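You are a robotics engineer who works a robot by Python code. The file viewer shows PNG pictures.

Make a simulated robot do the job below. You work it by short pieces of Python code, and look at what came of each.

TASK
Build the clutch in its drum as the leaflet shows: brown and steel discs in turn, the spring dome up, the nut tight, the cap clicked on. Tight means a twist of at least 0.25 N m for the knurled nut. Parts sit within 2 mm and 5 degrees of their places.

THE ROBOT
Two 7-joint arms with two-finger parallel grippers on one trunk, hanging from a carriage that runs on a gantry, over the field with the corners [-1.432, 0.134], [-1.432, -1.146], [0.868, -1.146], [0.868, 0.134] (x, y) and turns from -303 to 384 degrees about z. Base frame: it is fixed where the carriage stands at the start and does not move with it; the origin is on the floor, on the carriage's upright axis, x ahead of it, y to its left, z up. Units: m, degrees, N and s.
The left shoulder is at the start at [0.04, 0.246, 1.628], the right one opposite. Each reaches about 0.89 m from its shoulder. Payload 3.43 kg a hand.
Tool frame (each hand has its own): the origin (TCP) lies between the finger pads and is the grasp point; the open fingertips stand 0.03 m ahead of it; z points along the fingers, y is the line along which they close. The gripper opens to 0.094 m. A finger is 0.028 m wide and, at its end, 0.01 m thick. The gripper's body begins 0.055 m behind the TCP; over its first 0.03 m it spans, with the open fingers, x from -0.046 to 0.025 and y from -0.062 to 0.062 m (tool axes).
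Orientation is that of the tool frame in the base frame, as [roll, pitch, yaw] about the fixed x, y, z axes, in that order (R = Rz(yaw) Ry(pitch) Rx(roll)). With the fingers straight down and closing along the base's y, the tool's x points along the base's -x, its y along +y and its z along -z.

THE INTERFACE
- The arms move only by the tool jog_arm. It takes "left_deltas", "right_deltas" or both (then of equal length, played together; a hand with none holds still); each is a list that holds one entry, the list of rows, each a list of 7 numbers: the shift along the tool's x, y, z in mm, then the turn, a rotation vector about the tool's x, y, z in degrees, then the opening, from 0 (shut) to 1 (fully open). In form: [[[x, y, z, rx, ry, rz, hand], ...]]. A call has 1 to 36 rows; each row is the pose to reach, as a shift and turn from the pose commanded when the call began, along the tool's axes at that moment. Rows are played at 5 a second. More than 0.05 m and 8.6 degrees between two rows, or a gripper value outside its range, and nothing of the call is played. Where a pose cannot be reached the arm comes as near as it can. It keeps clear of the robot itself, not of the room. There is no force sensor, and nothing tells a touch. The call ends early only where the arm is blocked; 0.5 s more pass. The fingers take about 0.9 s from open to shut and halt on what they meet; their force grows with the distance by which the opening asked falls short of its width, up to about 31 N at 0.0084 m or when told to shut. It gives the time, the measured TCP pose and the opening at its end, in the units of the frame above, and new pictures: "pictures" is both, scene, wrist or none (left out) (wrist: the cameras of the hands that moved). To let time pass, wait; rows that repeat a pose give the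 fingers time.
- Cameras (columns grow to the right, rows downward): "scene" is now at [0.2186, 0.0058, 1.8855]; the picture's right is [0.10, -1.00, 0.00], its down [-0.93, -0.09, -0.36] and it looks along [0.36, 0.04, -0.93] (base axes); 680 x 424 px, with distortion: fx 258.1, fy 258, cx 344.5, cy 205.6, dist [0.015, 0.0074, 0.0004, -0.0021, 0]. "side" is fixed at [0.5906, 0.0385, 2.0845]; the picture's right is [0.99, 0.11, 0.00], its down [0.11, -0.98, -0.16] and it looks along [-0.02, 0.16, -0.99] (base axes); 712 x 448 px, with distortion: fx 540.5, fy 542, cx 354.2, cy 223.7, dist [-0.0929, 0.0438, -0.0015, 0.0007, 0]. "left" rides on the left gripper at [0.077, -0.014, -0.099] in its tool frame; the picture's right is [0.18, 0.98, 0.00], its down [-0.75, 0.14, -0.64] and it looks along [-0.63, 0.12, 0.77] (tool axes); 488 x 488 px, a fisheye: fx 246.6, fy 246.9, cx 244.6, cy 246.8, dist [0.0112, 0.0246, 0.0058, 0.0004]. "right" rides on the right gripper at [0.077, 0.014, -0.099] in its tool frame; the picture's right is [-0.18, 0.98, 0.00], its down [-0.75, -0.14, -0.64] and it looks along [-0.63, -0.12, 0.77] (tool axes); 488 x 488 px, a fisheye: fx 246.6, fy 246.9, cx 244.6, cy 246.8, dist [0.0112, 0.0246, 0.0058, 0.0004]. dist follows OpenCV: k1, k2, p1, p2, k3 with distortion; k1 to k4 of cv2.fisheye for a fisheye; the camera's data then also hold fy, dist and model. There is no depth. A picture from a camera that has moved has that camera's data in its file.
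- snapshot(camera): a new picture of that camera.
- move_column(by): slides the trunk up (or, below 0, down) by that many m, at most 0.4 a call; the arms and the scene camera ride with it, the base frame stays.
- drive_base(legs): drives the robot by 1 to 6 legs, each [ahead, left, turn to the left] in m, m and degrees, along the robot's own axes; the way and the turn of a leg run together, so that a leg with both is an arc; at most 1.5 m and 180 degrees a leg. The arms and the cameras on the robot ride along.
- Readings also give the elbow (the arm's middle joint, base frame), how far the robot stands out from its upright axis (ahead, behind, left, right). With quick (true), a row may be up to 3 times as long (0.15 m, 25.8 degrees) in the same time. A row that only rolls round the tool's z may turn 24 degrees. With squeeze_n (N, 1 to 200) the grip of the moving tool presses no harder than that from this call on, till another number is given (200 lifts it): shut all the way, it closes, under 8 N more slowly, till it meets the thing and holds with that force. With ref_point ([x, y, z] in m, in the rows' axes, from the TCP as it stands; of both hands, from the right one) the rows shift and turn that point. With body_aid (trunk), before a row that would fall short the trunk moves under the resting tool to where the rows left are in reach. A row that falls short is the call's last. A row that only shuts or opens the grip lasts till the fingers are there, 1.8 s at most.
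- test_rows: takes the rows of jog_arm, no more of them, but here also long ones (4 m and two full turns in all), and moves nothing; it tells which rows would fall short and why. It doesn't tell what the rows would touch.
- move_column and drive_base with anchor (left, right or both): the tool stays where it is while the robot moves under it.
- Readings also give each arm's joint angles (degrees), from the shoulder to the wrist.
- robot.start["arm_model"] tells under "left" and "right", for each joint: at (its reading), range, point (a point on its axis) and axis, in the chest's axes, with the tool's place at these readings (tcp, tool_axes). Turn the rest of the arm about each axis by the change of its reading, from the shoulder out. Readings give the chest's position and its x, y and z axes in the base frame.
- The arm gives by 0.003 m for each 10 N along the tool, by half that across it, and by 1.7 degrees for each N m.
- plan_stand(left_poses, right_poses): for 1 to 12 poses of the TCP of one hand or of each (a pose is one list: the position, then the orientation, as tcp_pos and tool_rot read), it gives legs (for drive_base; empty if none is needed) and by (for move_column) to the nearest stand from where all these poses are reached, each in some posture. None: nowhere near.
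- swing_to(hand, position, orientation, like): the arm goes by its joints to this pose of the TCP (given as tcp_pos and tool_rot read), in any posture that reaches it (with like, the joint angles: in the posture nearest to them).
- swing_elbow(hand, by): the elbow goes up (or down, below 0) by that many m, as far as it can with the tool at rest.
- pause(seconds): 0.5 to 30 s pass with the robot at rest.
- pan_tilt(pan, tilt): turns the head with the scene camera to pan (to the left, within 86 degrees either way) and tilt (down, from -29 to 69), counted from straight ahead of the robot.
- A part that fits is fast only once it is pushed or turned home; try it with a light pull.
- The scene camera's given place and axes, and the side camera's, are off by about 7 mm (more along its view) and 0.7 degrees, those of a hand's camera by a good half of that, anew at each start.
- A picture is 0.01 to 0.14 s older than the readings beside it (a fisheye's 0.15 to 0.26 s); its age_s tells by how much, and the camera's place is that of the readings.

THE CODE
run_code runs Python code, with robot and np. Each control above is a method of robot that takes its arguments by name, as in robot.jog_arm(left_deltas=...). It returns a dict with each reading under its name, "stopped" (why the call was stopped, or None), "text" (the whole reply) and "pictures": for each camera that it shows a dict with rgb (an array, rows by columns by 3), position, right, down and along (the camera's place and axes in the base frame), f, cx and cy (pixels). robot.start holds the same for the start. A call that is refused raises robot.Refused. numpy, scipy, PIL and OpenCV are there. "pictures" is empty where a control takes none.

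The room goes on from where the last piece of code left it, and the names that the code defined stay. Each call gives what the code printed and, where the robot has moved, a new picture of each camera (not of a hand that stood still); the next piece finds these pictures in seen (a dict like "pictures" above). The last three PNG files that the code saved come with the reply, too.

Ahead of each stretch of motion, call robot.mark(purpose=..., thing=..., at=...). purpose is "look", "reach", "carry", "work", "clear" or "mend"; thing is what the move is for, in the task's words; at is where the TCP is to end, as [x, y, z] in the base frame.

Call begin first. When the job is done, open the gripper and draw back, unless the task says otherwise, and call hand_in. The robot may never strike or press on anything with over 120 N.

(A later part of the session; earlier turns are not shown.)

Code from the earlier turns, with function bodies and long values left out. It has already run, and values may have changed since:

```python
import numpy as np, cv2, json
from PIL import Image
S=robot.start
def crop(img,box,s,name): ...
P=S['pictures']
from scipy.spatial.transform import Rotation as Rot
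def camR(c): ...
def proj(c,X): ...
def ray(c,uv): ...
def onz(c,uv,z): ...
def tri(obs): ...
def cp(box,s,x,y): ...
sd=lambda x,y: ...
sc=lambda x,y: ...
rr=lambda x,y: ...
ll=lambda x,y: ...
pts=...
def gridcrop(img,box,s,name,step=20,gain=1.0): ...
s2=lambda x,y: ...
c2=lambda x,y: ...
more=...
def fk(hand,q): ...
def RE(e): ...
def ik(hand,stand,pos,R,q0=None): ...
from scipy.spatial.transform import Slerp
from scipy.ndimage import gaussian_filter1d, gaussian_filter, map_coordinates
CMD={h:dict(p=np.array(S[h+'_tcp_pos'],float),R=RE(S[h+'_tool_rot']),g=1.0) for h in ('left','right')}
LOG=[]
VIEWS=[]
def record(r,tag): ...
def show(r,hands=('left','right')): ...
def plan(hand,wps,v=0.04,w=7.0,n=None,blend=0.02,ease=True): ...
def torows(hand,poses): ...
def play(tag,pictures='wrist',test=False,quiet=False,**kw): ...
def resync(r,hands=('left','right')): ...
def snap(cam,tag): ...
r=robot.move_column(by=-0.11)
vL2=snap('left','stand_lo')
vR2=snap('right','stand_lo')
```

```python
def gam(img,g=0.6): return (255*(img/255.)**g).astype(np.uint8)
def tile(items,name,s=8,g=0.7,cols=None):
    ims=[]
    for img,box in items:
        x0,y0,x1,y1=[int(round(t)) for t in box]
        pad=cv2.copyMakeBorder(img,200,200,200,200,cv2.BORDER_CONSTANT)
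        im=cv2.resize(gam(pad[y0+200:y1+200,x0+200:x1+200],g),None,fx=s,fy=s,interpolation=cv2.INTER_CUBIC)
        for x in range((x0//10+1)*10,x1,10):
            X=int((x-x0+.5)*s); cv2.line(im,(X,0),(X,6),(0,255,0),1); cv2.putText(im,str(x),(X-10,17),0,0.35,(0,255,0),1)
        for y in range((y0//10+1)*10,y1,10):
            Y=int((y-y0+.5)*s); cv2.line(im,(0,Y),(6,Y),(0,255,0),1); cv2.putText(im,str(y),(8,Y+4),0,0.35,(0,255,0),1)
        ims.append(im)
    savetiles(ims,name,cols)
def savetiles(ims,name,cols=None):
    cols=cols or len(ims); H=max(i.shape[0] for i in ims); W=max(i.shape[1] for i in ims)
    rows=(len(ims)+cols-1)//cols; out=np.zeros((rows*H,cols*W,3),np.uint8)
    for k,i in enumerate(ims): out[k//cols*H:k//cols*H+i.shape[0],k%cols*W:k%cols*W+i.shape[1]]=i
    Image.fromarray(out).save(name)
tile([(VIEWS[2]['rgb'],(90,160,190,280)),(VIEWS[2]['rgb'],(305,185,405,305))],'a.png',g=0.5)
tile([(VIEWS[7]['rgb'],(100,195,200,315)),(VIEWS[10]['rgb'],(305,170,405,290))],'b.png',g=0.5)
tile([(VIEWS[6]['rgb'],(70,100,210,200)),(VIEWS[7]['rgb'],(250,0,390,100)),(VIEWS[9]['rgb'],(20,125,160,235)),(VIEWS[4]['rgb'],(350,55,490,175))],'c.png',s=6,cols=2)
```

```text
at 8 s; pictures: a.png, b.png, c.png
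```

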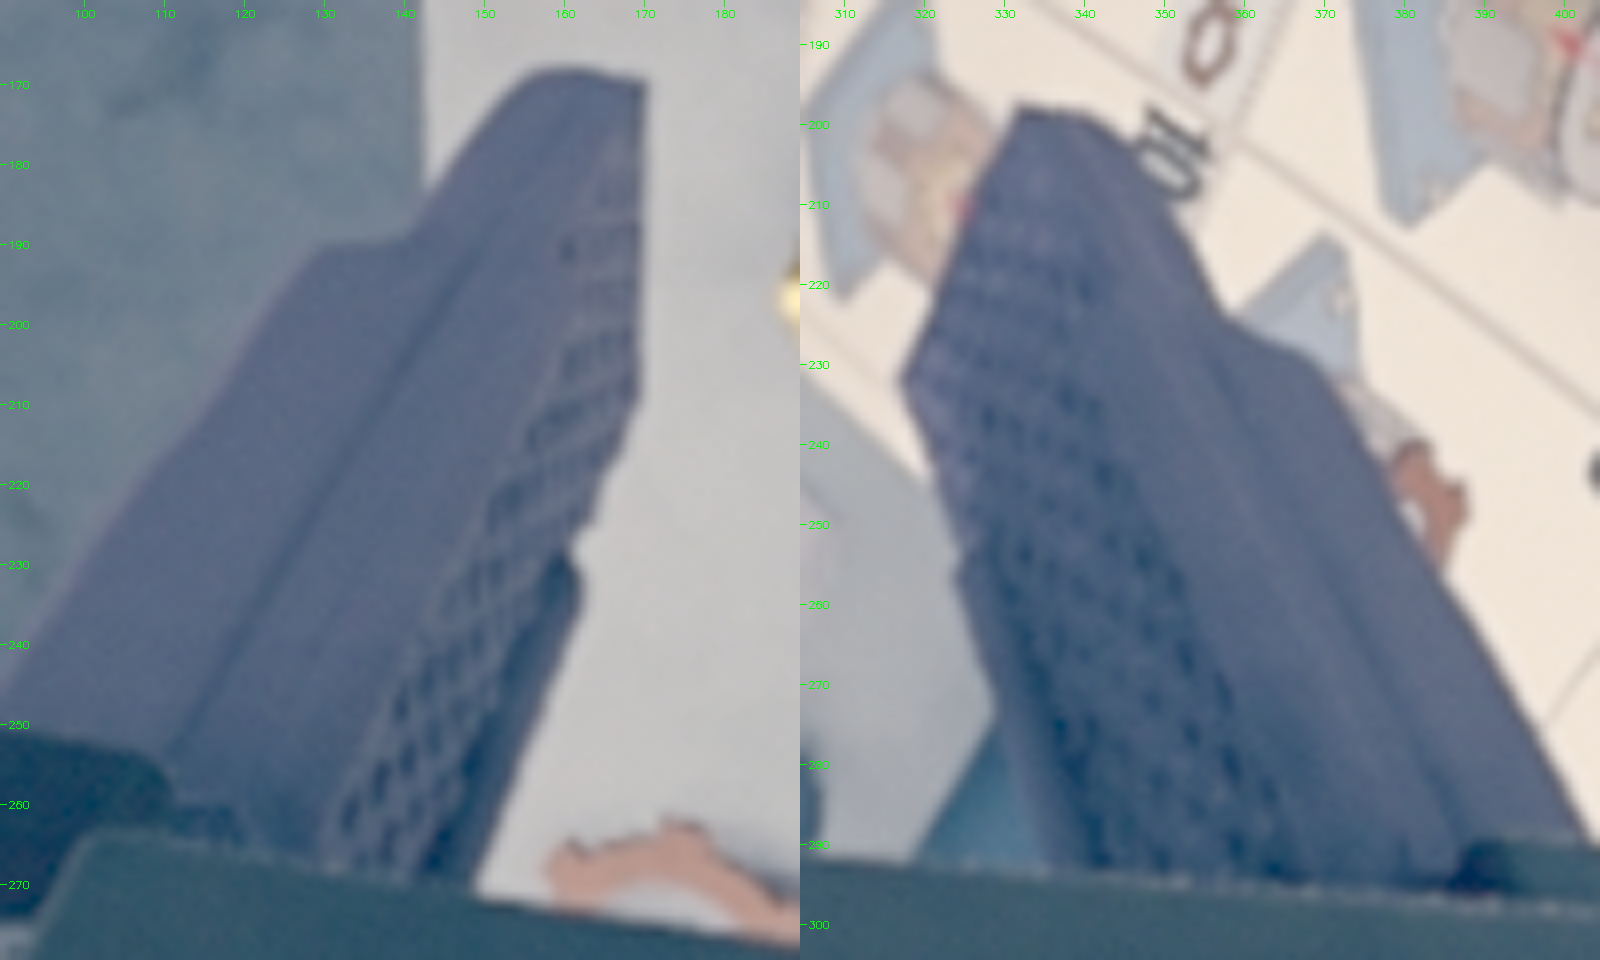

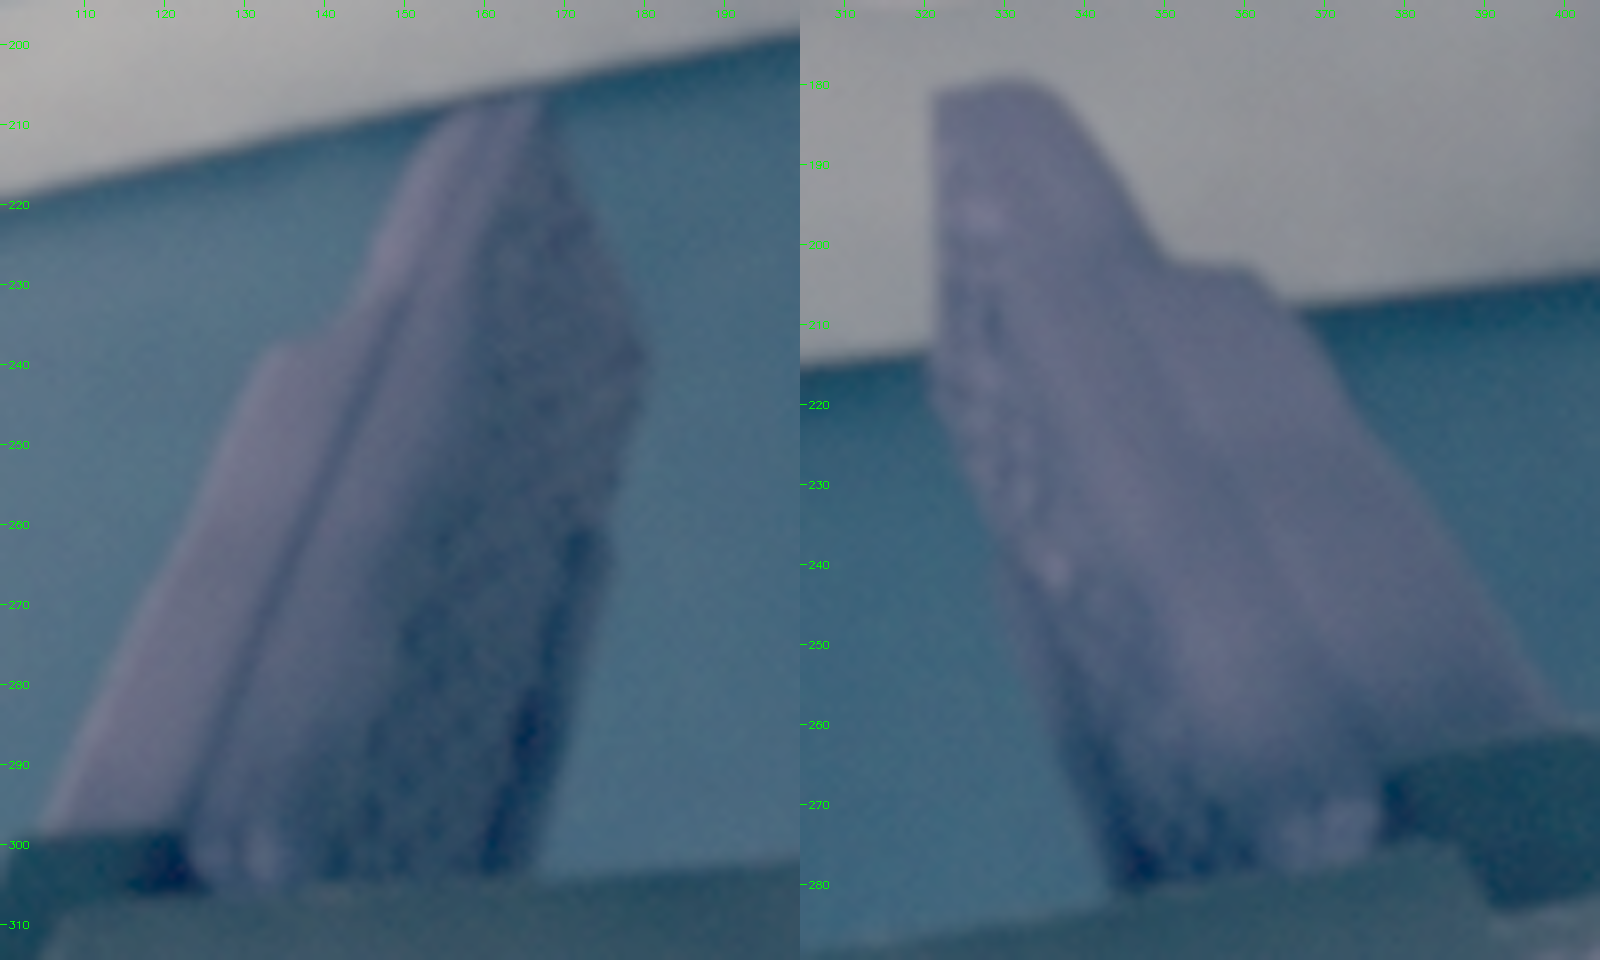

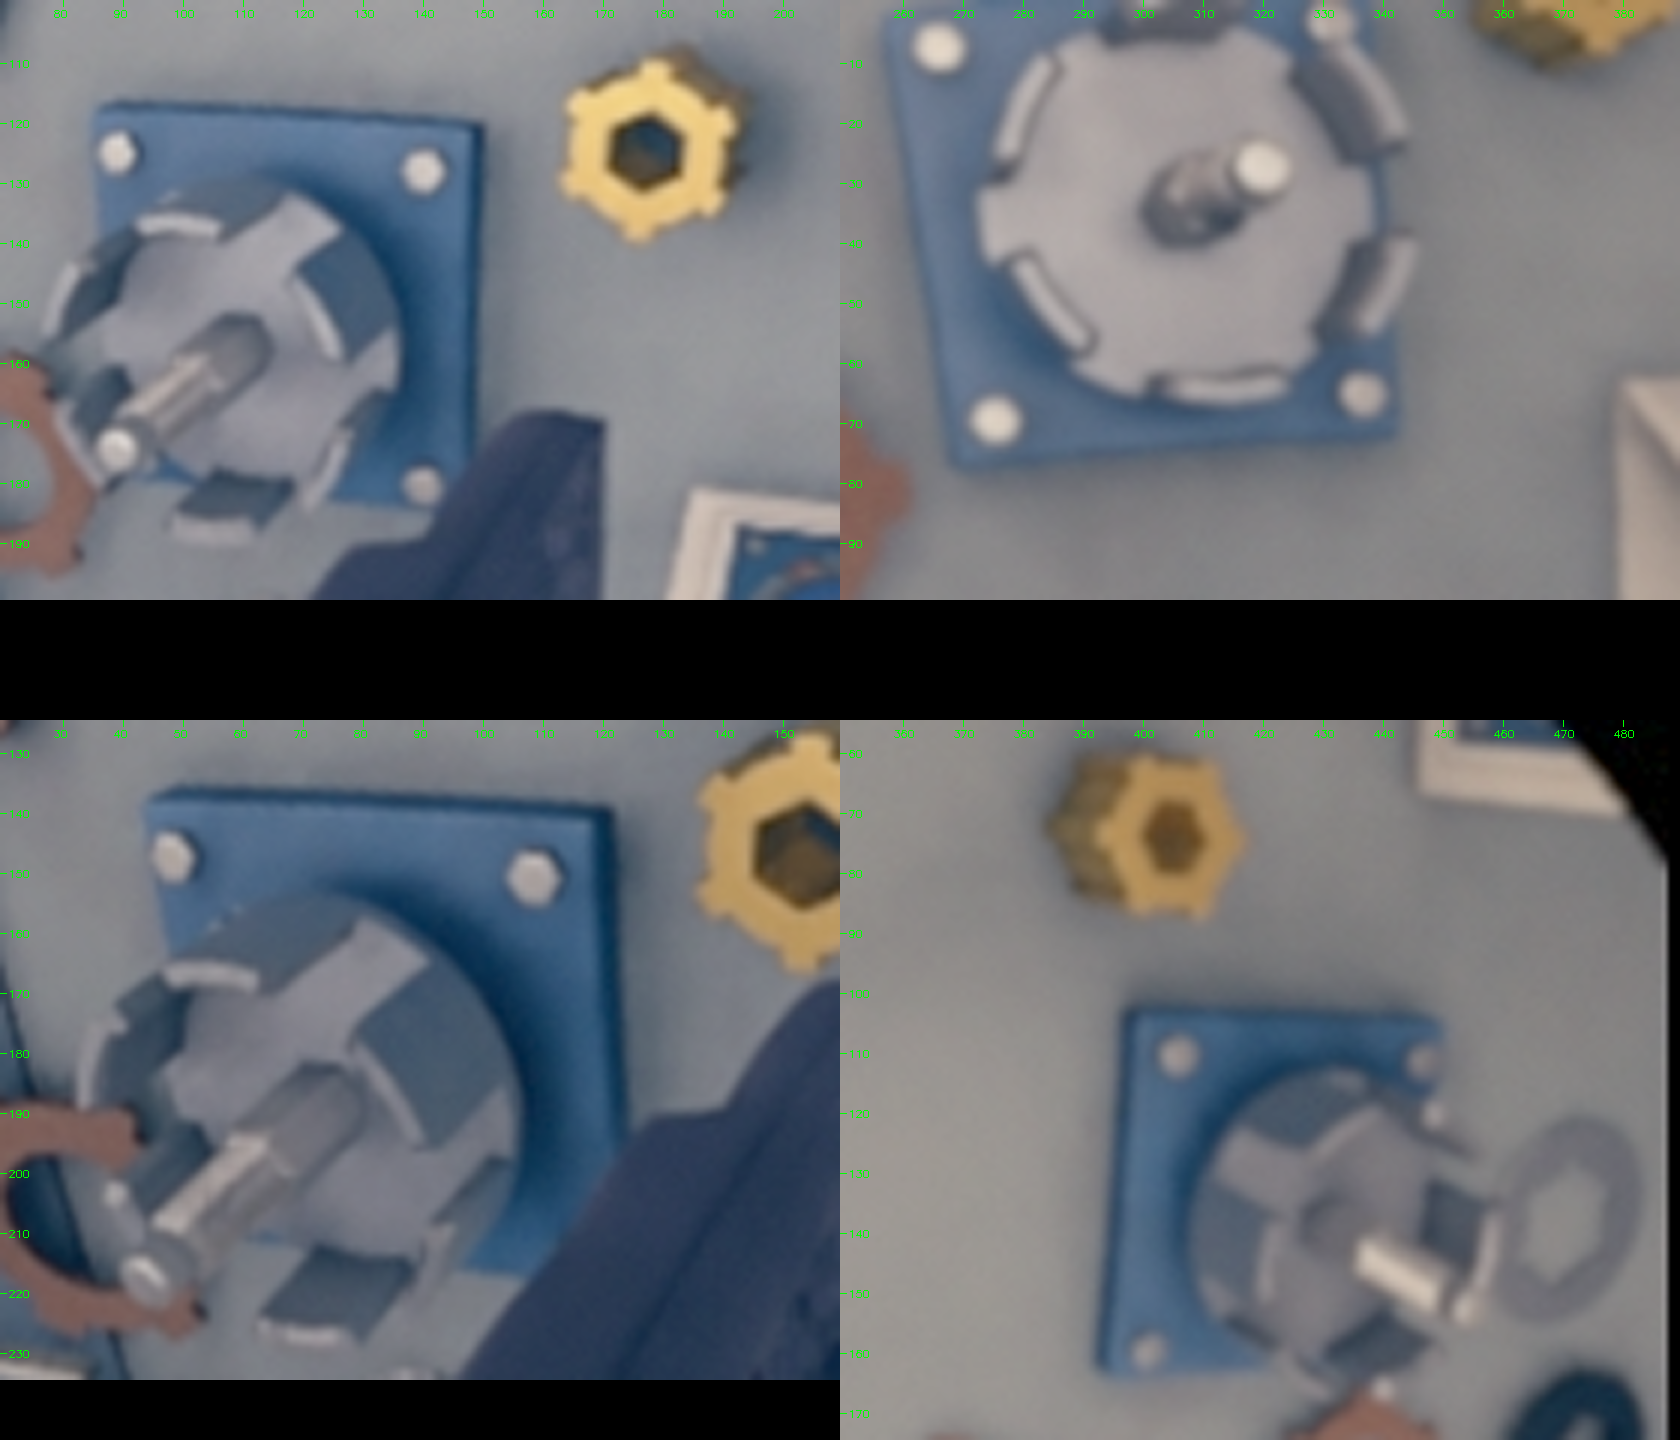

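```python
PAR={}; PRI={}
def setpar(n,v,sig,mean=None):
    PAR[n]=np.array(v,float); PRI[n]=(np.array(v if mean is None else mean,float),np.broadcast_to(np.array(sig,float),PAR[n].shape).copy())
def rv(v): return cv2.Rodrigues(np.radians(np.array(v,float)))[0]
def Rz(a): a=np.radians(a); return np.array([[np.cos(a),-np.sin(a),0],[np.sin(a),np.cos(a),0],[0,0,1]])
def orth(R): U,_,Vt=np.linalg.svd(R); return U@Vt
MOUNT={'left':(np.array([76.8,-14.3,-99.2]),orth(np.array([[0.184,0.9829,0],[-0.7538,0.141,-0.6418],[-0.6308,0.118,0.767]]))),
       'right':(np.array([77.0,14.8,-99.4]),orth(np.array([[-0.184,0.9829,0],[-0.7538,-0.141,-0.6418],[-0.6308,-0.118,0.767]])))}
for h in MOUNT: setpar('mount_'+h,np.zeros(6),[4,4,4,.5,.5,.5])
setpar('cam_side',np.zeros(6),[8,8,12,.8,.8,.8])
# all in mm from here on
def tcpkey(v): return 'tcp_%s_%d'%(v['name'],v['log'])
def prep(v):
    if v['name'] in MOUNT:
        L=LOG[v['log']]['r']; h=v['name']
        v['R0']=RE(L[h+'_tool_rot']); p=np.array(L[h+'_tcp_pos'])*1000
        p2=v['position']*1000-v['R0']@MOUNT[h][0]
        v['p0']=0.8*p+0.2*p2 if np.linalg.norm(p-p2)<5 else p2
        if tcpkey(v) not in PAR: setpar(tcpkey(v),np.zeros(6),[.5,.5,.5,.06,.06,.06])
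        v['pars']=['mount_'+h,tcpkey(v)]
    elif v['name']=='side': v['pars']=['cam_side']
    else:
        if 'cam_%d'%v['id'] not in PAR: setpar('cam_%d'%v['id'],np.zeros(6),[8,8,12,.8,.8,.8])
        v['pars']=['cam_%d'%v['id']]
    v['Rn']=camR(v)
    if 'img' not in v: v['img']=np.stack([gaussian_filter(v['rgb'][...,k].astype(np.float32),0.5) for k in range(3)])
def tcp(v):
    d=PAR[tcpkey(v)]; return v['p0']+d[:3],rv(d[3:])@v['R0']
def campose(v):
    if v['name'] in MOUNT:
        p,R=tcp(v); m=PAR['mount_'+v['name']]; t,Rc=MOUNT[v['name']]
        return p+R@(t+m[:3]),Rc@rv(m[3:]).T@R.T
    d=PAR[v['pars'][0]]; return v['position']*1000+d[:3],v['Rn']@rv(d[3:]).T
def pcam(v,Y):
    d=v['dist']
    if v['model']=='fisheye':
        r=np.hypot(Y[:,0],Y[:,1]); th=np.arctan2(r,Y[:,2]); t2=th*th
        s=th*(1+t2*(d[0]+t2*(d[1]+t2*(d[2]+t2*d[3]))))/np.maximum(r,1e-12); x=Y[:,0]*s; y=Y[:,1]*s
    else:
        a=Y[:,0]/Y[:,2]; b=Y[:,1]/Y[:,2]; r2=a*a+b*b; k=1+d[0]*r2+d[1]*r2**2+d[4]*r2**3
        x=a*k+2*d[2]*a*b+d[3]*(r2+2*a*a); y=b*k+d[2]*(r2+2*b*b)+2*d[3]*a*b
    return np.stack([v['f']*x+v['cx'],v['fy']*y+v['cy']],1)
def pj(v,X):
    if 'pars' not in v: prep(v)
    c,R=campose(v); return pcam(v,(np.atleast_2d(np.array(X,float))-c)@R.T)
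def cal(v):
    if 'pars' not in v: prep(v)
    c,R=campose(v); w={k:v[k] for k in ('f','fy','cx','cy','dist','model')}; w.update(position=c,right=R[0],down=R[1],along=R[2]); return w
# edge primitives: columns x y z nx ny depth(of the side wall)
def arc(r,a0,a1,n,z,t,sg=1,c=(0,0)):
    a=a0+(a1-a0)*(np.arange(n)+.5)/n
    return np.stack([c[0]+r*np.cos(a),c[1]+r*np.sin(a),np.full(n,z),sg*np.cos(a),sg*np.sin(a),np.full(n,t)],1)
def seg(p,q,n,z,t,nr,m=0.0):
    s=m+(1-2*m)*(np.arange(n)+.5)/n
    return np.stack([p[0]+(q[0]-p[0])*s,p[1]+(q[1]-p[1])*s,np.full(n,z),np.full(n,nr[0]),np.full(n,nr[1]),np.full(n,t)],1)
C6=np.cos(np.arange(6)*np.pi/3);S6=np.sin(np.arange(6)*np.pi/3)
def six(E):
    o=np.tile(E,(6,1)); c=np.repeat(C6,len(E)); s=np.repeat(S6,len(E))
    x,y,a,b=o[:,0].copy(),o[:,1].copy(),o[:,3].copy(),o[:,4].copy()
    o[:,0]=c*x-s*y;o[:,1]=s*x+c*y;o[:,3]=c*a-s*b;o[:,4]=s*a+c*b; return o
def cog(R,Rt,w,t,na,nt,ns,sg):
    a=np.arcsin(min(.49,(w+1.5)/R)); x0=np.sqrt(R*R-w*w)
    return [arc(R,a,np.pi/3-a,na,0.,t,sg),seg((Rt,-w),(Rt,w),nt,0.,t,(sg,0),.15),seg((x0,w),(Rt,w),ns,0.,t,(0,sg),.2),seg((x0,-w),(Rt,-w),ns,0.,t,(0,-sg),.2)]
def m_brown(s): return six(np.vstack(cog(s[1],s[2],s[3],s[4],7,4,2,1)+[arc(s[0],0,np.pi/3,8,0.,s[4],-1)]))
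def m_steel(s): return six(np.vstack(cog(s[0],s[2],s[3],s[4],4,2,1,-1)+[arc(s[1],0,np.pi/3,12,0.,s[4],1)]))
def m_hub(s):
    h=s[0]; p=(h/np.cos(np.pi/6),0); q=(p[0]*.5,p[0]*np.sin(np.pi/3))
    return six(np.vstack(cog(s[1],s[2],s[3],s[4],4,2,1,1)+[seg(p,q,4,0.,s[4],(-np.cos(np.pi/6),-.5),.1)]))
def m_ring(s): return np.vstack([arc(s[1],0,2*np.pi,48,0.,s[2],1),arc(s[0],0,2*np.pi,20,0.,s[2],-1)])
def m_disc(s): return arc(s[0],0,2*np.pi,28,0.,s[1],1)
def m_spring(s): return np.vstack([arc(s[1],0,2*np.pi,60,0.,s[2],1),arc(s[0],0,2*np.pi,20,s[3],s[2],-1)])
def m_base(s):
    H,t,b,rb,hb=s[:5]; E=[]
    for nr in [(1,0),(0,1),(-1,0),(0,-1)]:
        n=np.array(nr);u=np.array([-n[1],n[0]]); E.append(seg(H*(n-u),H*(n+u),24,0.,t,nr,.02)); E.append(arc(rb,0,2*np.pi,12,hb,hb,1,b*(n+u)))
    return np.vstack(E)
def m_pin(s): return arc(s[0],0,2*np.pi,16,s[1],1.0,1)
OBJ={}
def addobj(n,model,shape,pose,sig=(20,20,20,15,15,20),posepar=None,hand=None):
    if posepar is None: setpar('pose_'+n,pose,sig); posepar='pose_'+n
    OBJ[n]=dict(model=model,shape=shape,pose=posepar,hand=hand)
def opose(n,v=None):
    o=OBJ[n]; q=PAR[o['pose']]; p=q[:3]; R=rv([q[3],q[4],0])@Rz(q[5])
    if o['hand']:   # pose in the frame of the hand (tool frame flipped about x so z is up)
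        tp,tR=tcp(hview(v,o['hand'])); F=tR@FLIP; return tp+F@p,F@R
    return p,R
FLIP=np.diag([1.,-1,-1])
def hview(v,hand):
    if v['name']==hand: return v
    return v['with_'+hand]
def opars(n,v):
    o=OBJ[n]; L=[o['pose'],o['shape']]
    if o['hand'] and v['name']!=o['hand']: L.append(tcpkey(hview(v,o['hand'])))
    return L
GRIP={'left':[np.array([(30,488),(55,300),(80,255),(98,225),(127,187),(140,186),(154,165),(173,166),(173,210),(165,238),(153,269),(332,288),(321,258),(314,231),(330,194),(344,196),(360,221),(372,227),(407,288),(440,330),(470,488)])],
      'right':[np.array([(60,488),(92,300),(131,234),(140,232),(156,203),(170,203),(183,240),(178,268),(169,301),(340,278),(317,220),(318,178),(335,176),(352,199),(364,200),(402,259),(420,270),(450,488)])]}
def vmask(v):
    if 'mask' in v: return v['mask']
    H,W=v['rgb'].shape[:2]; m=np.ones((H,W),np.uint8); m[:3]=0;m[-3:]=0;m[:,:3]=0;m[:,-3:]=0
    if v['name'] in GRIP:
        yy,xx=np.mgrid[:H,:W]; m[np.hypot(xx-v['cx'],yy-v['cy'])>286]=0
        cv2.fillPoly(m,[g.astype(np.int32) for g in v.get('grip',GRIP[v['name']])],0)
    for g in v.get('block',[]): cv2.fillPoly(m,[np.array(g,np.int32)],0)
    v['mask']=m; return m
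MEAS={}
def measure(v,n,rng=2.5,thr=4.0,bottom=True,keep=None):
    if 'pars' not in v: prep(v)
    o=OBJ[n]; E=o['model'](PAR[o['shape']]); p,R=opose(n,v); c,_=campose(v)
    X=E[:,:3]@R.T+p; Nn=np.c_[E[:,3:5],np.zeros(len(E))]@R.T; T=np.c_[-E[:,4],E[:,3],np.zeros(len(E))]@R.T
    Xb=X-E[:,5:6]*R[:,2]
    u=pj(v,X); ub=pj(v,Xb); tg=pj(v,X+T*.5)-u; tg/=np.linalg.norm(tg,axis=1)[:,None]; nr=np.c_[tg[:,1],-tg[:,0]]
    vis=np.sum(Nn*(c-X),1)>0; w=np.abs(np.sum((ub-u)*nr,1))
    top=(~vis)|(w<0.7)|(w>3.5); bot=vis&(w>3.5)&(np.sum(E[:,:2]*E[:,3:5],1)>0.8*np.hypot(E[:,0],E[:,1]))&bottom
    idx=np.r_[np.where(top)[0],np.where(bot)[0]]; fb=np.r_[np.zeros(top.sum()),np.ones(bot.sum())]
    U=np.where(fb[:,None]>0,ub[idx],u[idx]); N=nr[idx]; Tg=tg[idx]
    m=vmask(v); ui=np.round(U).astype(int); ok=(ui[:,0]>=0)&(ui[:,0]<m.shape[1])&(ui[:,1]>=0)&(ui[:,1]<m.shape[0])
    ok[ok]=m[ui[ok,1],ui[ok,0]]>0
    XX=np.where(fb[:,None]>0,Xb[idx],X[idx])
    if keep is not None: ok&=keep(E[idx],XX,U,fb)
    ok&=~occluded(v,n,XX,c)
    idx,fb,U,N,Tg=idx[ok],fb[ok],U[ok],N[ok],Tg[ok]
    if len(idx)==0: MEAS.pop((v['id'],n),None); return 0
    d=np.arange(-rng-1,rng+1.01,.25); prof=0
    for k in (-.8,0,.8):
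        Q=U[:,None,:]+d[None,:,None]*N[:,None,:]+k*Tg[:,None,:]
        prof=prof+np.stack([map_coordinates(ch,[Q[...,1],Q[...,0]],order=1,mode='nearest') for ch in v['img']],-1)/3
    g=np.linalg.norm(gaussian_filter1d(prof,2.4,axis=1,order=1,mode='nearest'),axis=2)*4
    pk=(g[:,1:-1]>=g[:,:-2])&(g[:,1:-1]>=g[:,2:])&(np.abs(d[1:-1])<=rng)
    sc=np.where(pk,g[:,1:-1]*np.exp(-.5*(d[1:-1]/rng)**2),0); j=sc.argmax(1)+1; i=np.arange(len(j))
    a,b,c_=g[i,j-1],g[i,j],g[i,j+1]; off=d[j]+.25*.5*(a-c_)/np.minimum(a-2*b+c_,-1e-6)
    ok=(sc.max(1)>0)&(b>thr)
    MEAS[(v['id'],n)]=dict(idx=idx[ok],fb=fb[ok],U=(U+off[:,None]*N)[ok],N=N[ok],w=np.minimum(1,b[ok]/12))
    return ok.sum()
OCC=[]
def occluded(v,n,X,c):
    out=np.zeros(len(X),bool)
    for f in OCC: out|=f(v,n,X,c)
    return out
def bres(k):
    v=VIEWS[k[0]]; M=MEAS[k]; o=OBJ[k[1]]; E=o['model'](PAR[o['shape']])[M['idx']]; p,R=opose(k[1],v)
    L=E[:,:3].copy(); L[:,2]-=M['fb']*E[:,5]
    return np.sum((pj(v,L@R.T+p)-M['U'])*M['N'],1)
EXTRA={}
def solve(keys,free=None,it=4,sig=0.6,cs=0.5,extra=True,verbose=False):
    keys=[k for k in keys if k in MEAS and len(MEAS[k]['idx'])]
    blocks=[(lambda k=k:bres(k),list(dict.fromkeys(VIEWS[k[0]]['pars']+opars(k[1],VIEWS[k[0]]))),MEAS[k]['w']/sig,True) for k in keys]
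    if extra: blocks+=[(f,ps,1.0,False) for f,ps in EXTRA.values()]
    names=list(dict.fromkeys(p for b in blocks for p in b[1] if free is None or (free(p) if callable(free) else p in free)))
    off={};n=0
    for p in names: off[p]=n;n+=len(PAR[p])
    for _ in range(it):
        H=np.zeros((n,n));g=np.zeros(n)
        for f,ps,w,rob in blocks:
            ps=[p for p in ps if p in off]
            if not ps: continue
            r0=f(); J=[];ix=[]
            for p in ps:
                for j in range(len(PAR[p])):
                    if PRI[p][1][j]<1e-5: continue
                    PAR[p][j]+=.01; J.append((f()-r0)/.01); PAR[p][j]-=.01; ix.append(off[p]+j)
            if not ix: continue
            J=np.array(J).T; W=w**2/(1+(r0/cs)**2) if rob else np.ones(len(r0))
            H[np.ix_(ix,ix)]+=J.T@(J*W[:,None]); g[ix]+=J.T@(W*r0)
        for p in names:
            m,s=PRI[p]; sl=np.arange(off[p],off[p]+len(m)); s=np.maximum(s,1e-6); H[sl,sl]+=1/s**2; g[sl]+=(PAR[p]-m)/s**2
        dx=-np.linalg.solve(H,g)
        for p in names: PAR[p]+=dx[off[p]:off[p]+len(PAR[p])]
    C=np.linalg.inv(H); SD.update({p:np.sqrt(np.diag(C))[off[p]:off[p]+len(PAR[p])] for p in names})
    return {k:float(np.sqrt(np.mean(np.minimum(bres(k)**2,1)))) for k in keys}
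SD={}
def pp(*ns):
    for n in ns: print(n,np.round(PAR[n],2).tolist(),'+-',np.round(SD.get(n,0),2).tolist())
def overlay(v,names,s=6,pad=8,g=0.7,box=None,pts=True,W=None):
    if 'pars' not in v: prep(v)
    us=[]
    for n in names:
        o=OBJ[n]; E=o['model'](PAR[o['shape']]); p,R=opose(n,v); us.append(pj(v,E[:,:3]@R.T+p))
    A=np.vstack(us)
    if box is None: box=(*(A.min(0)-pad),*(A.max(0)+pad))
    x0,y0,x1,y1=[int(round(t)) for t in box]
    if W: s=W/max(x1-x0,y1-y0)
    padi=cv2.copyMakeBorder(v['rgb'],400,400,400,400,cv2.BORDER_CONSTANT)
    im=cv2.resize(gam(padi[y0+400:y1+400,x0+400:x1+400],g),None,fx=s,fy=s,interpolation=cv2.INTER_CUBIC)
    f=lambda u:(int((u[0]-x0+.5)*s),int((u[1]-y0+.5)*s))
    for u in A: cv2.circle(im,f(u),1,(0,255,0),-1)
    if pts:
        for n in names:
            for u in MEAS.get((v['id'],n),{'U':[]})['U']: cv2.circle(im,f(u),1,(255,0,0),-1)
    cv2.putText(im,'%d %s %s (%d,%d) x%.1f'%(v['id'],v['name'],names[0],x0,y0,s),(4,14),0,0.45,(255,255,0),1)
    return im
for v in VIEWS: prep(v)
print([(v['id'],v['name'],v['tag']) for v in VIEWS])
# rough point adjustment first
V=VIEWS
clicks={k:[( [i for i in (0,1,2,3) if V[i]['name']==[n for n in P if P[n] is c][0]][0],uv) for c,uv in o] for k,o in {**pts,**{a:more[a] for a in ('rail2_l','rail4_l','rail5_l','rail6_r')}}.items()}
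def addc(k,vid,x,y): clicks[k].append((vid,np.array([x,y],float)))
for k,x,y in [('hub',176.6,124.4),('bolt+-',88.7,124.6),('bolt--',139.6,127.8),('bolt-+',139.4,180),('shaft',88.6,173.8),('nut',238.3,112.3),('cap',293.5,155.3)]: addc(k,6,x,y)
for k,x,y in [('bolt+-',266,7.7),('bolt-+',336.7,65.3),('shaft',320,27.4),('steelA',302.3,124.5)]: addc(k,7,x,y)
for k,x,y in [('hub',153.6,147.3),('bolt+-',48.5,147.7),('bolt--',108.6,150.8),('shaft',43.7,217.3),('nut',236.3,128.3),('cap',307.7,184.2)]: addc(k,9,x,y)
for k,x,y in [('bolt-+',367.6,66.4),('shaft',359.2,8.4),('steelA',319,142.8),('brownA',227,90.4),('spring',112,108),('brownC',24.5,135),('brownD',32.5,203.5),('rail2_l',218.5,142.3),('rail4_l',198.3,52.3)]: addc(k,10,x,y)
for k,x,y in [('hub',404.8,74.2),('bolt--',405.8,110.6),('bolt+-',401,159.8),('bolt-+',446.3,111.3),('steelA',470,137.5)]: addc(k,4,x,y)
for k,o in clicks.items():
    X,_=tri([(cal(V[i]),uv) for i,uv in o]); setpar('pt_'+k,X,50)
    for i,uv in o: EXTRA[('click',k,i)]=(lambda k=k,i=i,uv=uv:(pj(V[i],PAR['pt_'+k])[0]-uv)/0.5,V[i]['pars']+['pt_'+k])
solve([],it=4)
pp('mount_left','mount_right','cam_side',*['pt_'+k for k in clicks])
print({k[1:]:np.round(f()*.5,1).tolist() for k,(f,_) in EXTRA.items() if np.abs(f()).max()>1.2})
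```

```text
[(0, 'scene', 'start'), (1, 'right', 'start'), (2, 'left', 'start'), (3, 'side', 'start'), (4, 'right', 'tuck'), (5, 'scene', 'drive'), (6, 'left', 'stand_hi'), (7, 'right', 'stand_hi'), (8, 'side', 'stand_hi'), (9, 'left', 'stand_lo'), (10, 'right', 'stand_lo'), (11, 'scene', 'stand_lo')]
mount_left [-3.57, -2.37, 2.37, -0.17, -0.61, -0.25] +- [1.6, 1.51, 2.75, 0.21, 0.23, 0.23]
mount_right [4.32, -0.47, -1.71, -0.06, -0.63, -0.09] +- [1.56, 1.66, 2.72, 0.17, 0.18, 0.23]
cam_side [4.23, 1.9, -2.4, 0.19, 0.24, -0.15] +- [5.8, 6.12, 5.14, 0.3, 0.28, 0.23]
pt_cap [195.04, 180.97, 891.32] +- [0.95, 0.87, 3.59]
pt_nut [297.31, 130.04, 895.34] +- [0.69, 0.69, 3.68]
pt_hub [385.42, 160.88, 910.52] +- [0.58, 0.66, 3.29]
pt_bolt-- [449.66, 175.63, 897.66] +- [0.77, 0.77, 3.34]
pt_bolt-+ [449.32, 271.91, 896.46] +- [0.73, 0.74, 3.24]
pt_bolt+- [545.72, 176.23, 897.28] +- [1.04, 0.95, 3.28]
pt_shaft [497.67, 223.81, 985.64] +- [0.82, 0.77, 2.98]
pt_steelA [509.62, 370.5, 878.72] +- [1.11, 1.21, 3.41]
pt_black [605.25, 401.22, 890.74] +- [1.71, 2.23, 4.28]
pt_steelB [726.63, 417.41, 886.36] +- [2.32, 2.54, 4.37]
pt_brownA [615.62, 286.31, 890.39] +- [1.43, 1.35, 3.87]
pt_brownB [625.68, 109.43, 887.96] +- [1.83, 1.45, 5.05]
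pt_spring [753.94, 268.17, 901.38] +- [2.24, 1.78, 3.82]
pt_brownC [917.97, 250.22, 894.56] +- [3.25, 2.39, 4.04]
pt_brownD [997.49, 360.49, 883.44] +- [3.94, 2.97, 4.45]
pt_steelC [994.35, 166.53, 883.88] +- [4.81, 2.89, 8.82]
pt_rail2_l [638.62, 347.43, 890.74] +- [1.65, 1.74, 4.15]
pt_rail4_l [638.33, 235.34, 890.76] +- [1.51, 1.3, 3.72]
pt_rail5_l [638.22, 161.0, 892.7] +- [1.82, 1.54, 4.74]
pt_rail6_r [955.62, 124.46, 894.69] +- [4.39, 2.69, 8.56]
{('steelA', 4): [-0.2, 0.6]}
at 8 s; pictures: none, as the robot has not moved
```

```python
setpar('finger',[13,47,30],[3,.4,.4])
FT={'left':[((1,-1),(170.4,169.6)),((-1,-1),(169.2,208.5)),((1,1),(331.7,197.3)),((-1,1),(316.8,232))],
    'right':[((1,-1),(167.5,205.5)),((-1,-1),(180.5,239.5)),((1,1),(321,181.2)),((-1,1),(320.3,219))]}
def ptool(h,X):
    m=PAR['mount_'+h]; t,Rc=MOUNT[h]; return pcam(V[2 if h=='left' else 1],(np.atleast_2d(np.array(X,float))-t-m[:3])@(Rc@rv(m[3:]).T).T)
def fres(h):
    f=PAR['finger']; return (ptool(h,[(s[0]*f[0],s[1]*f[1],f[2]) for s,_ in FT[h]])-np.array([u for _,u in FT[h]])).ravel()/0.7
for h in FT: EXTRA[('finger',h)]=(lambda h=h:fres(h),['mount_'+h,'finger'])
solve([],it=4)
pp('mount_left','mount_right','cam_side','finger',*['pt_'+k for k in clicks])
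print(np.round(fres('left')*.7,1),np.round(fres('right')*.7,1))
setpar('s_brown',[24.5,39,47,7.7,3],[2,2,2,2,1]); setpar('s_steel',[20,39,24.5,4,3],[2,2,2,1,1]); setpar('s_black',[20,39,24.5,4,6],[2,2,2,1,2])
setpar('s_hub',[10,19,23.5,3.3,33],[2,2,2,1,4]); setpar('s_nut',[8,20,16],[2,2,4]); setpar('s_cap',[11,16],[2,4]); setpar('s_spring',[8,32,2,8],[2,2,1,3])
setpar('s_base',[60,12,48,5.5,4],[2,3,2,1,2]); setpar('s_pin',[6,92],[1,4])
g=lambda k:PAR['pt_'+k]
addobj('base',m_base,'s_base',[497.6,223.9,g('bolt--')[2]-4,0,0,0],sig=(5,5,5,1e-6,1e-6,3)); addobj('pin',m_pin,'s_pin',None,posepar='pose_base')
def yawfrom(k,x,y):
    X=onz(cal(V[3]),cp((170,120),4,x,y),g(k)[2])[0]-g(k); return np.degrees(np.arctan2(X[1],X[0]))
addobj('hub',m_hub,'s_hub',[*g('hub'),0,0,yawfrom('hub',394,462)],sig=(20,20,20,1e-6,1e-6,20))
addobj('nut',m_ring,'s_nut',[*g('nut'),0,0,0],sig=(20,20,20,1e-6,1e-6,1e-6)); addobj('cap',m_disc,'s_cap',[*g('cap'),0,0,0],sig=(20,20,20,1e-6,1e-6,1e-6))
for k,xy,tl in [('brownA',(913,337),(0,-10)),('brownB',(900,659),(0,-10)),('brownC',(1446,453),(0,0)),('brownD',(1582,286),(0,10))]: addobj(k,m_brown,'s_brown',[*g(k),*tl,yawfrom(k,*xy)])
for k,xy,tl in [('steelA',(703,171),(0,0)),('steelB',(1088,136),(-15,0)),('steelC',(1522,616),(0,10))]: addobj(k,m_steel,'s_steel',[*g(k),*tl,yawfrom(k,*xy)])
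addobj('black',m_steel,'s_black',[*g('black'),0,-10,yawfrom('black',873,124)])
addobj('spring',m_spring,'s_spring',[*(g('spring')-[0,0,8]),0,0,0],sig=(20,20,20,10,10,1e-6))
USE={0:'base hub nut cap brownA brownC brownD steelA steelB steelC black spring',1:'base pin hub brownA brownB steelA steelB black spring',2:'base hub nut cap steelA',3:'base pin hub nut cap brownA brownB brownC brownD steelA steelB steelC black spring',
4:'base hub nut brownA brownB steelA black spring',5:'base hub brownA brownB brownC brownD steelA steelC',6:'base hub nut cap brownA brownB spring black',7:'base pin brownA brownC brownD steelA steelB steelC black spring',9:'base hub nut cap brownB',10:'base pin brownA brownC brownD steelA steelB black spring',11:'base hub brownB brownC brownD steelA steelC'}
def occ_drum(v,n,X,c):
    if n in ('pin','posts','shaft','hubin') or n.startswith('in_') : return np.zeros(len(X),bool)
    q=PAR['pose_base']; out=np.zeros(len(X),bool)
    for z,r in [(q[2]+k,48) for k in range(2,48,4)]+[(q[2]+k,10) for k in range(48,96,4)]:
        t=(z-X[:,2])/(c[2]-X[:,2]); Y=X+t[:,None]*(c-X); out|=(t>0)&(np.hypot(Y[:,0]-q[0],Y[:,1]-q[1])<r)
    return out
OCC[:]=[occ_drum]
KEYS=[(i,n) for i in USE for n in USE[i].split()]
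import time; t0=time.time()
for rng in (3,2.5,2):
    for i,n in KEYS: measure(V[i],n,rng)
    res=solve(KEYS,it=2,cs=0.7)
print(time.time()-t0)
pp('mount_left','mount_right','cam_side','finger',*[k for k in PAR if k[:2]=='s_' or k[:5]=='pose_'])
print({k:round(x,2) for k,x in res.items()})
savetiles([overlay(V[10],[n],W=400) for n in USE[10].split() if n!='pin']+[overlay(V[9],[n],W=400) for n in ['base','hub','nut','cap']],'a.png',4)
savetiles([overlay(V[3],[n],W=400) for n in USE[3].split() if n not in('pin','cap')],'b.png',4)
```

```text
mount_left [-6.36, -2.67, 2.82, -0.27, -0.27, -0.17] +- [0.74, 0.47, 0.9, 0.12, 0.16, 0.12]
mount_right [3.6, -0.88, -0.41, -0.13, -0.55, -0.13] +- [0.82, 0.51, 0.94, 0.13, 0.15, 0.13]
cam_side [4.16, 2.22, -3.83, 0.19, 0.25, -0.16] +- [5.72, 6.07, 3.54, 0.29, 0.27, 0.14]
finger [13.42, 47.52, 29.98] +- [0.2, 0.31, 0.4]
pt_cap [195.37, 181.44, 891.13] +- [0.82, 0.71, 2.22]
pt_nut [297.32, 130.55, 895.0] +- [0.56, 0.6, 2.36]
pt_hub [385.42, 161.25, 909.46] +- [0.5, 0.57, 1.85]
pt_bolt-- [449.62, 175.95, 896.38] +- [0.63, 0.64, 1.92]
pt_bolt-+ [449.24, 272.07, 895.35] +- [0.52, 0.59, 1.72]
pt_bolt+- [545.66, 176.45, 895.94] +- [0.72, 0.65, 1.74]
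pt_shaft [497.63, 224.14, 984.33] +- [0.48, 0.51, 1.34]
pt_steelA [509.49, 370.61, 877.7] +- [0.64, 0.93, 2.03]
pt_black [605.11, 401.47, 889.7] +- [1.22, 1.94, 3.31]
pt_steelB [726.46, 417.69, 885.19] +- [1.72, 2.04, 3.44]
pt_brownA [615.52, 286.59, 889.2] +- [0.86, 0.93, 2.66]
pt_brownB [625.57, 109.74, 886.75] +- [1.44, 1.05, 4.13]
pt_spring [753.86, 268.55, 899.94] +- [1.56, 1.08, 2.6]
pt_brownC [917.97, 250.67, 892.84] +- [2.38, 1.4, 2.7]
pt_brownD [997.65, 361.04, 881.3] +- [2.88, 1.88, 3.08]
pt_steelC [994.33, 166.87, 882.12] +- [4.11, 1.96, 8.34]
pt_rail2_l [638.46, 347.66, 889.65] +- [1.05, 1.32, 3.1]
pt_rail4_l [638.27, 235.65, 889.48] +- [0.92, 0.84, 2.43]
pt_rail5_l [638.12, 161.31, 891.43] +- [1.42, 1.18, 3.77]
pt_rail6_r [955.59, 124.8, 892.96] +- [3.72, 1.77, 8.07]
[ 0.2 -0.4  0.3  0.9 -0.3 -0.1 -0.4  0.1] [-0.4  1.   0.3 -0.3 -0.6 -0.   0.5 -0.8]
10.977581977844238
mount_left [-5.95, -2.78, 2.27, -0.27, -0.29, -0.08] +- [0.43, 0.32, 0.7, 0.07, 0.09, 0.08]
mount_right [4.24, -0.8, -1.12, -0.13, -0.6, -0.13] +- [0.46, 0.3, 0.71, 0.06, 0.06, 0.08]
cam_side [-3.94, 5.77, -2.82, 0.01, -0.15, -0.16] +- [2.36, 2.63, 1.52, 0.13, 0.11, 0.08]
finger [13.5, 47.75, 30.0] +- [0.19, 0.23, 0.39]
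s_brown [24.88, 40.34, 47.41, 8.72, 3.0] +- [0.06, 0.08, 0.1, 0.07, 1.0]
s_steel [20.48, 39.03, 24.34, 4.62, 3.0] +- [0.1, 0.09, 0.14, 0.14, 1.0]
s_black [19.12, 39.61, 20.92, 4.12, 6.0] +- [0.2, 0.12, 0.33, 0.31, 2.0]
s_hub [9.73, 19.65, 23.37, 3.79, 32.8] +- [0.08, 0.09, 0.12, 0.12, 0.51]
s_nut [7.97, 18.91, 16.7] +- [0.13, 0.09, 0.86]
s_cap [10.51, 13.49] +- [0.11, 0.89]
s_spring [7.55, 31.98, 2.0, 5.15] +- [0.13, 0.11, 1.0, 0.36]
s_base [61.43, 4.62, 47.97, 5.11, 8.99] +- [0.12, 0.8, 0.1, 0.08, 0.39]
s_pin [4.86, 97.0] +- [0.1, 0.51]
pose_base [497.32, 223.82, 888.43, 0.0, 0.0, 0.1] +- [0.33, 0.37, 1.03, 0.0, 0.0, 0.1]
pose_hub [385.22, 160.72, 911.22, 0.0, 0.0, 89.24] +- [0.28, 0.31, 0.97, 0.0, 0.0, 0.34]
pose_nut [298.02, 130.26, 894.37, 0.0, 0.0, 0.0] +- [0.31, 0.34, 1.06, 0.0, 0.0, 0.0]
pose_cap [196.12, 181.34, 893.95, 0.0, 0.0, 0.0] +- [0.43, 0.43, 1.16, 0.0, 0.0, 0.0]
pose_brownA [615.15, 286.5, 891.13, -5.48, -10.28, -1.85] +- [0.44, 0.51, 1.03, 0.33, 0.36, 0.17]
pose_brownB [624.55, 108.61, 891.16, 7.07, -11.81, -3.4] +- [0.5, 0.43, 0.99, 0.54, 0.48, 0.22]
pose_brownC [918.24, 251.07, 896.71, -0.45, 0.29, 3.09] +- [0.9, 0.81, 1.1, 0.39, 0.33, 0.25]
pose_brownD [996.8, 361.17, 885.09, 0.43, 3.45, -1.01] +- [1.06, 1.0, 1.2, 0.37, 0.33, 0.29]
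pose_steelA [510.06, 369.72, 882.19, 0.06, 0.34, 4.53] +- [0.39, 0.52, 1.06, 0.44, 0.41, 0.45]
pose_steelB [726.88, 416.17, 889.39, -11.53, -0.72, -9.04] +- [0.66, 0.78, 1.23, 0.46, 0.5, 0.86]
pose_steelC [993.38, 166.59, 888.5, -0.8, 10.91, 1.86] +- [1.08, 0.88, 1.22, 0.61, 0.44, 0.84]
pose_black [604.28, 400.04, 894.6, -2.65, -10.86, 14.31] +- [0.48, 0.64, 1.11, 0.49, 0.45, 0.92]
pose_spring [754.76, 268.24, 894.51, 0.55, -0.59, 0.0] +- [0.64, 0.63, 1.09, 0.47, 0.49, 0.0]
{(0, 'base'): 0.44, (0, 'hub'): 0.32, (0, 'nut'): 0.13, (0, 'cap'): 0.51, (0, 'brownA'): 0.37, (0, 'brownC'): 0.56, (0, 'brownD'): 0.4, (0, 'steelA'): 0.22, (0, 'steelB'): 0.47, (0, 'steelC'): 0.58, (0, 'black'): 0.41, (0, 'spring'): 0.47, (1, 'base'): 0.55, (1, 'pin'): 0.53, (1, 'hub'): 0.3, (1, 'brownA'): 0.38, (1, 'brownB'): 0.34, (1, 'steelA'): 0.67, (1, 'steelB'): 0.52, (1, 'black'): 0.36, (1, 'spring'): 0.38, (2, 'base'): 0.4, (2, 'hub'): 0.22, (2, 'nut'): 0.12, (2, 'cap'): 0.25, (2, 'steelA'): 0.42, (3, 'base'): 0.27, (3, 'pin'): 0.34, (3, 'hub'): 0.16, (3, 'nut'): 0.17, (3, 'cap'): 0.12, (3, 'brownA'): 0.39, (3, 'brownB'): 0.31, (3, 'brownC'): 0.41, (3, 'brownD'): 0.42, (3, 'steelA'): 0.18, (3, 'steelB'): 0.45, (3, 'steelC'): 0.14, (3, 'black'): 0.35, (3, 'spring'): 0.41, (4, 'base'): 0.53, (4, 'hub'): 0.26, (4, 'nut'): 0.32, (4, 'brownA'): 0.4, (4, 'brownB'): 0.47, (4, 'steelA'): 0.47, (4, 'black'): 0.39, (4, 'spring'): 0.5, (5, 'base'): 0.52, (5, 'hub'): 0.82, (5, 'brownA'): 0.57, (5, 'brownB'): 0.73, (5, 'brownC'): 0.83, (5, 'brownD'): 0.85, (5, 'steelA'): 0.29, (5, 'steelC'): 0.84, (6, 'base'): 0.37, (6, 'hub'): 0.22, (6, 'nut'): 0.1, (6, 'cap'): 0.08, (6, 'brownA'): 0.32, (6, 'brownB'): 0.43, (6, 'spring'): 0.42, (6, 'black'): 0.4, (7, 'base'): 0.38, (7, 'pin'): 0.38, (7, 'brownA'): 0.23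, (7, 'brownC'): 0.39, (7, 'brownD'): 0.41, (7, 'steelA'): 0.16, (7, 'steelB'): 0.44, (7, 'steelC'): 0.25, (7, 'black'): 0.44, (7, 'spring'): 0.39, (9, 'base'): 0.64, (9, 'hub'): 0.27, (9, 'nut'): 0.17, (9, 'cap'): 0.24, (9, 'brownB'): 0.39, (10, 'base'): 0.25, (10, 'pin'): 0.37, (10, 'brownA'): 0.32, (10, 'brownC'): 0.39, (10, 'brownD'): 0.41, (10, 'steelA'): 0.18, (10, 'steelB'): 0.44, (10, 'black'): 0.32, (10, 'spring'): 0.36, (11, 'base'): 0.52, (11, 'hub'): 0.79, (11, 'brownB'): 0.8, (11, 'brownC'): 0.8, (11, 'brownD'): 0.85, (11, 'steelA'): 0.34, (11, 'steelC'): 0.84}
at 8 s; pictures: a.png, b.png
```

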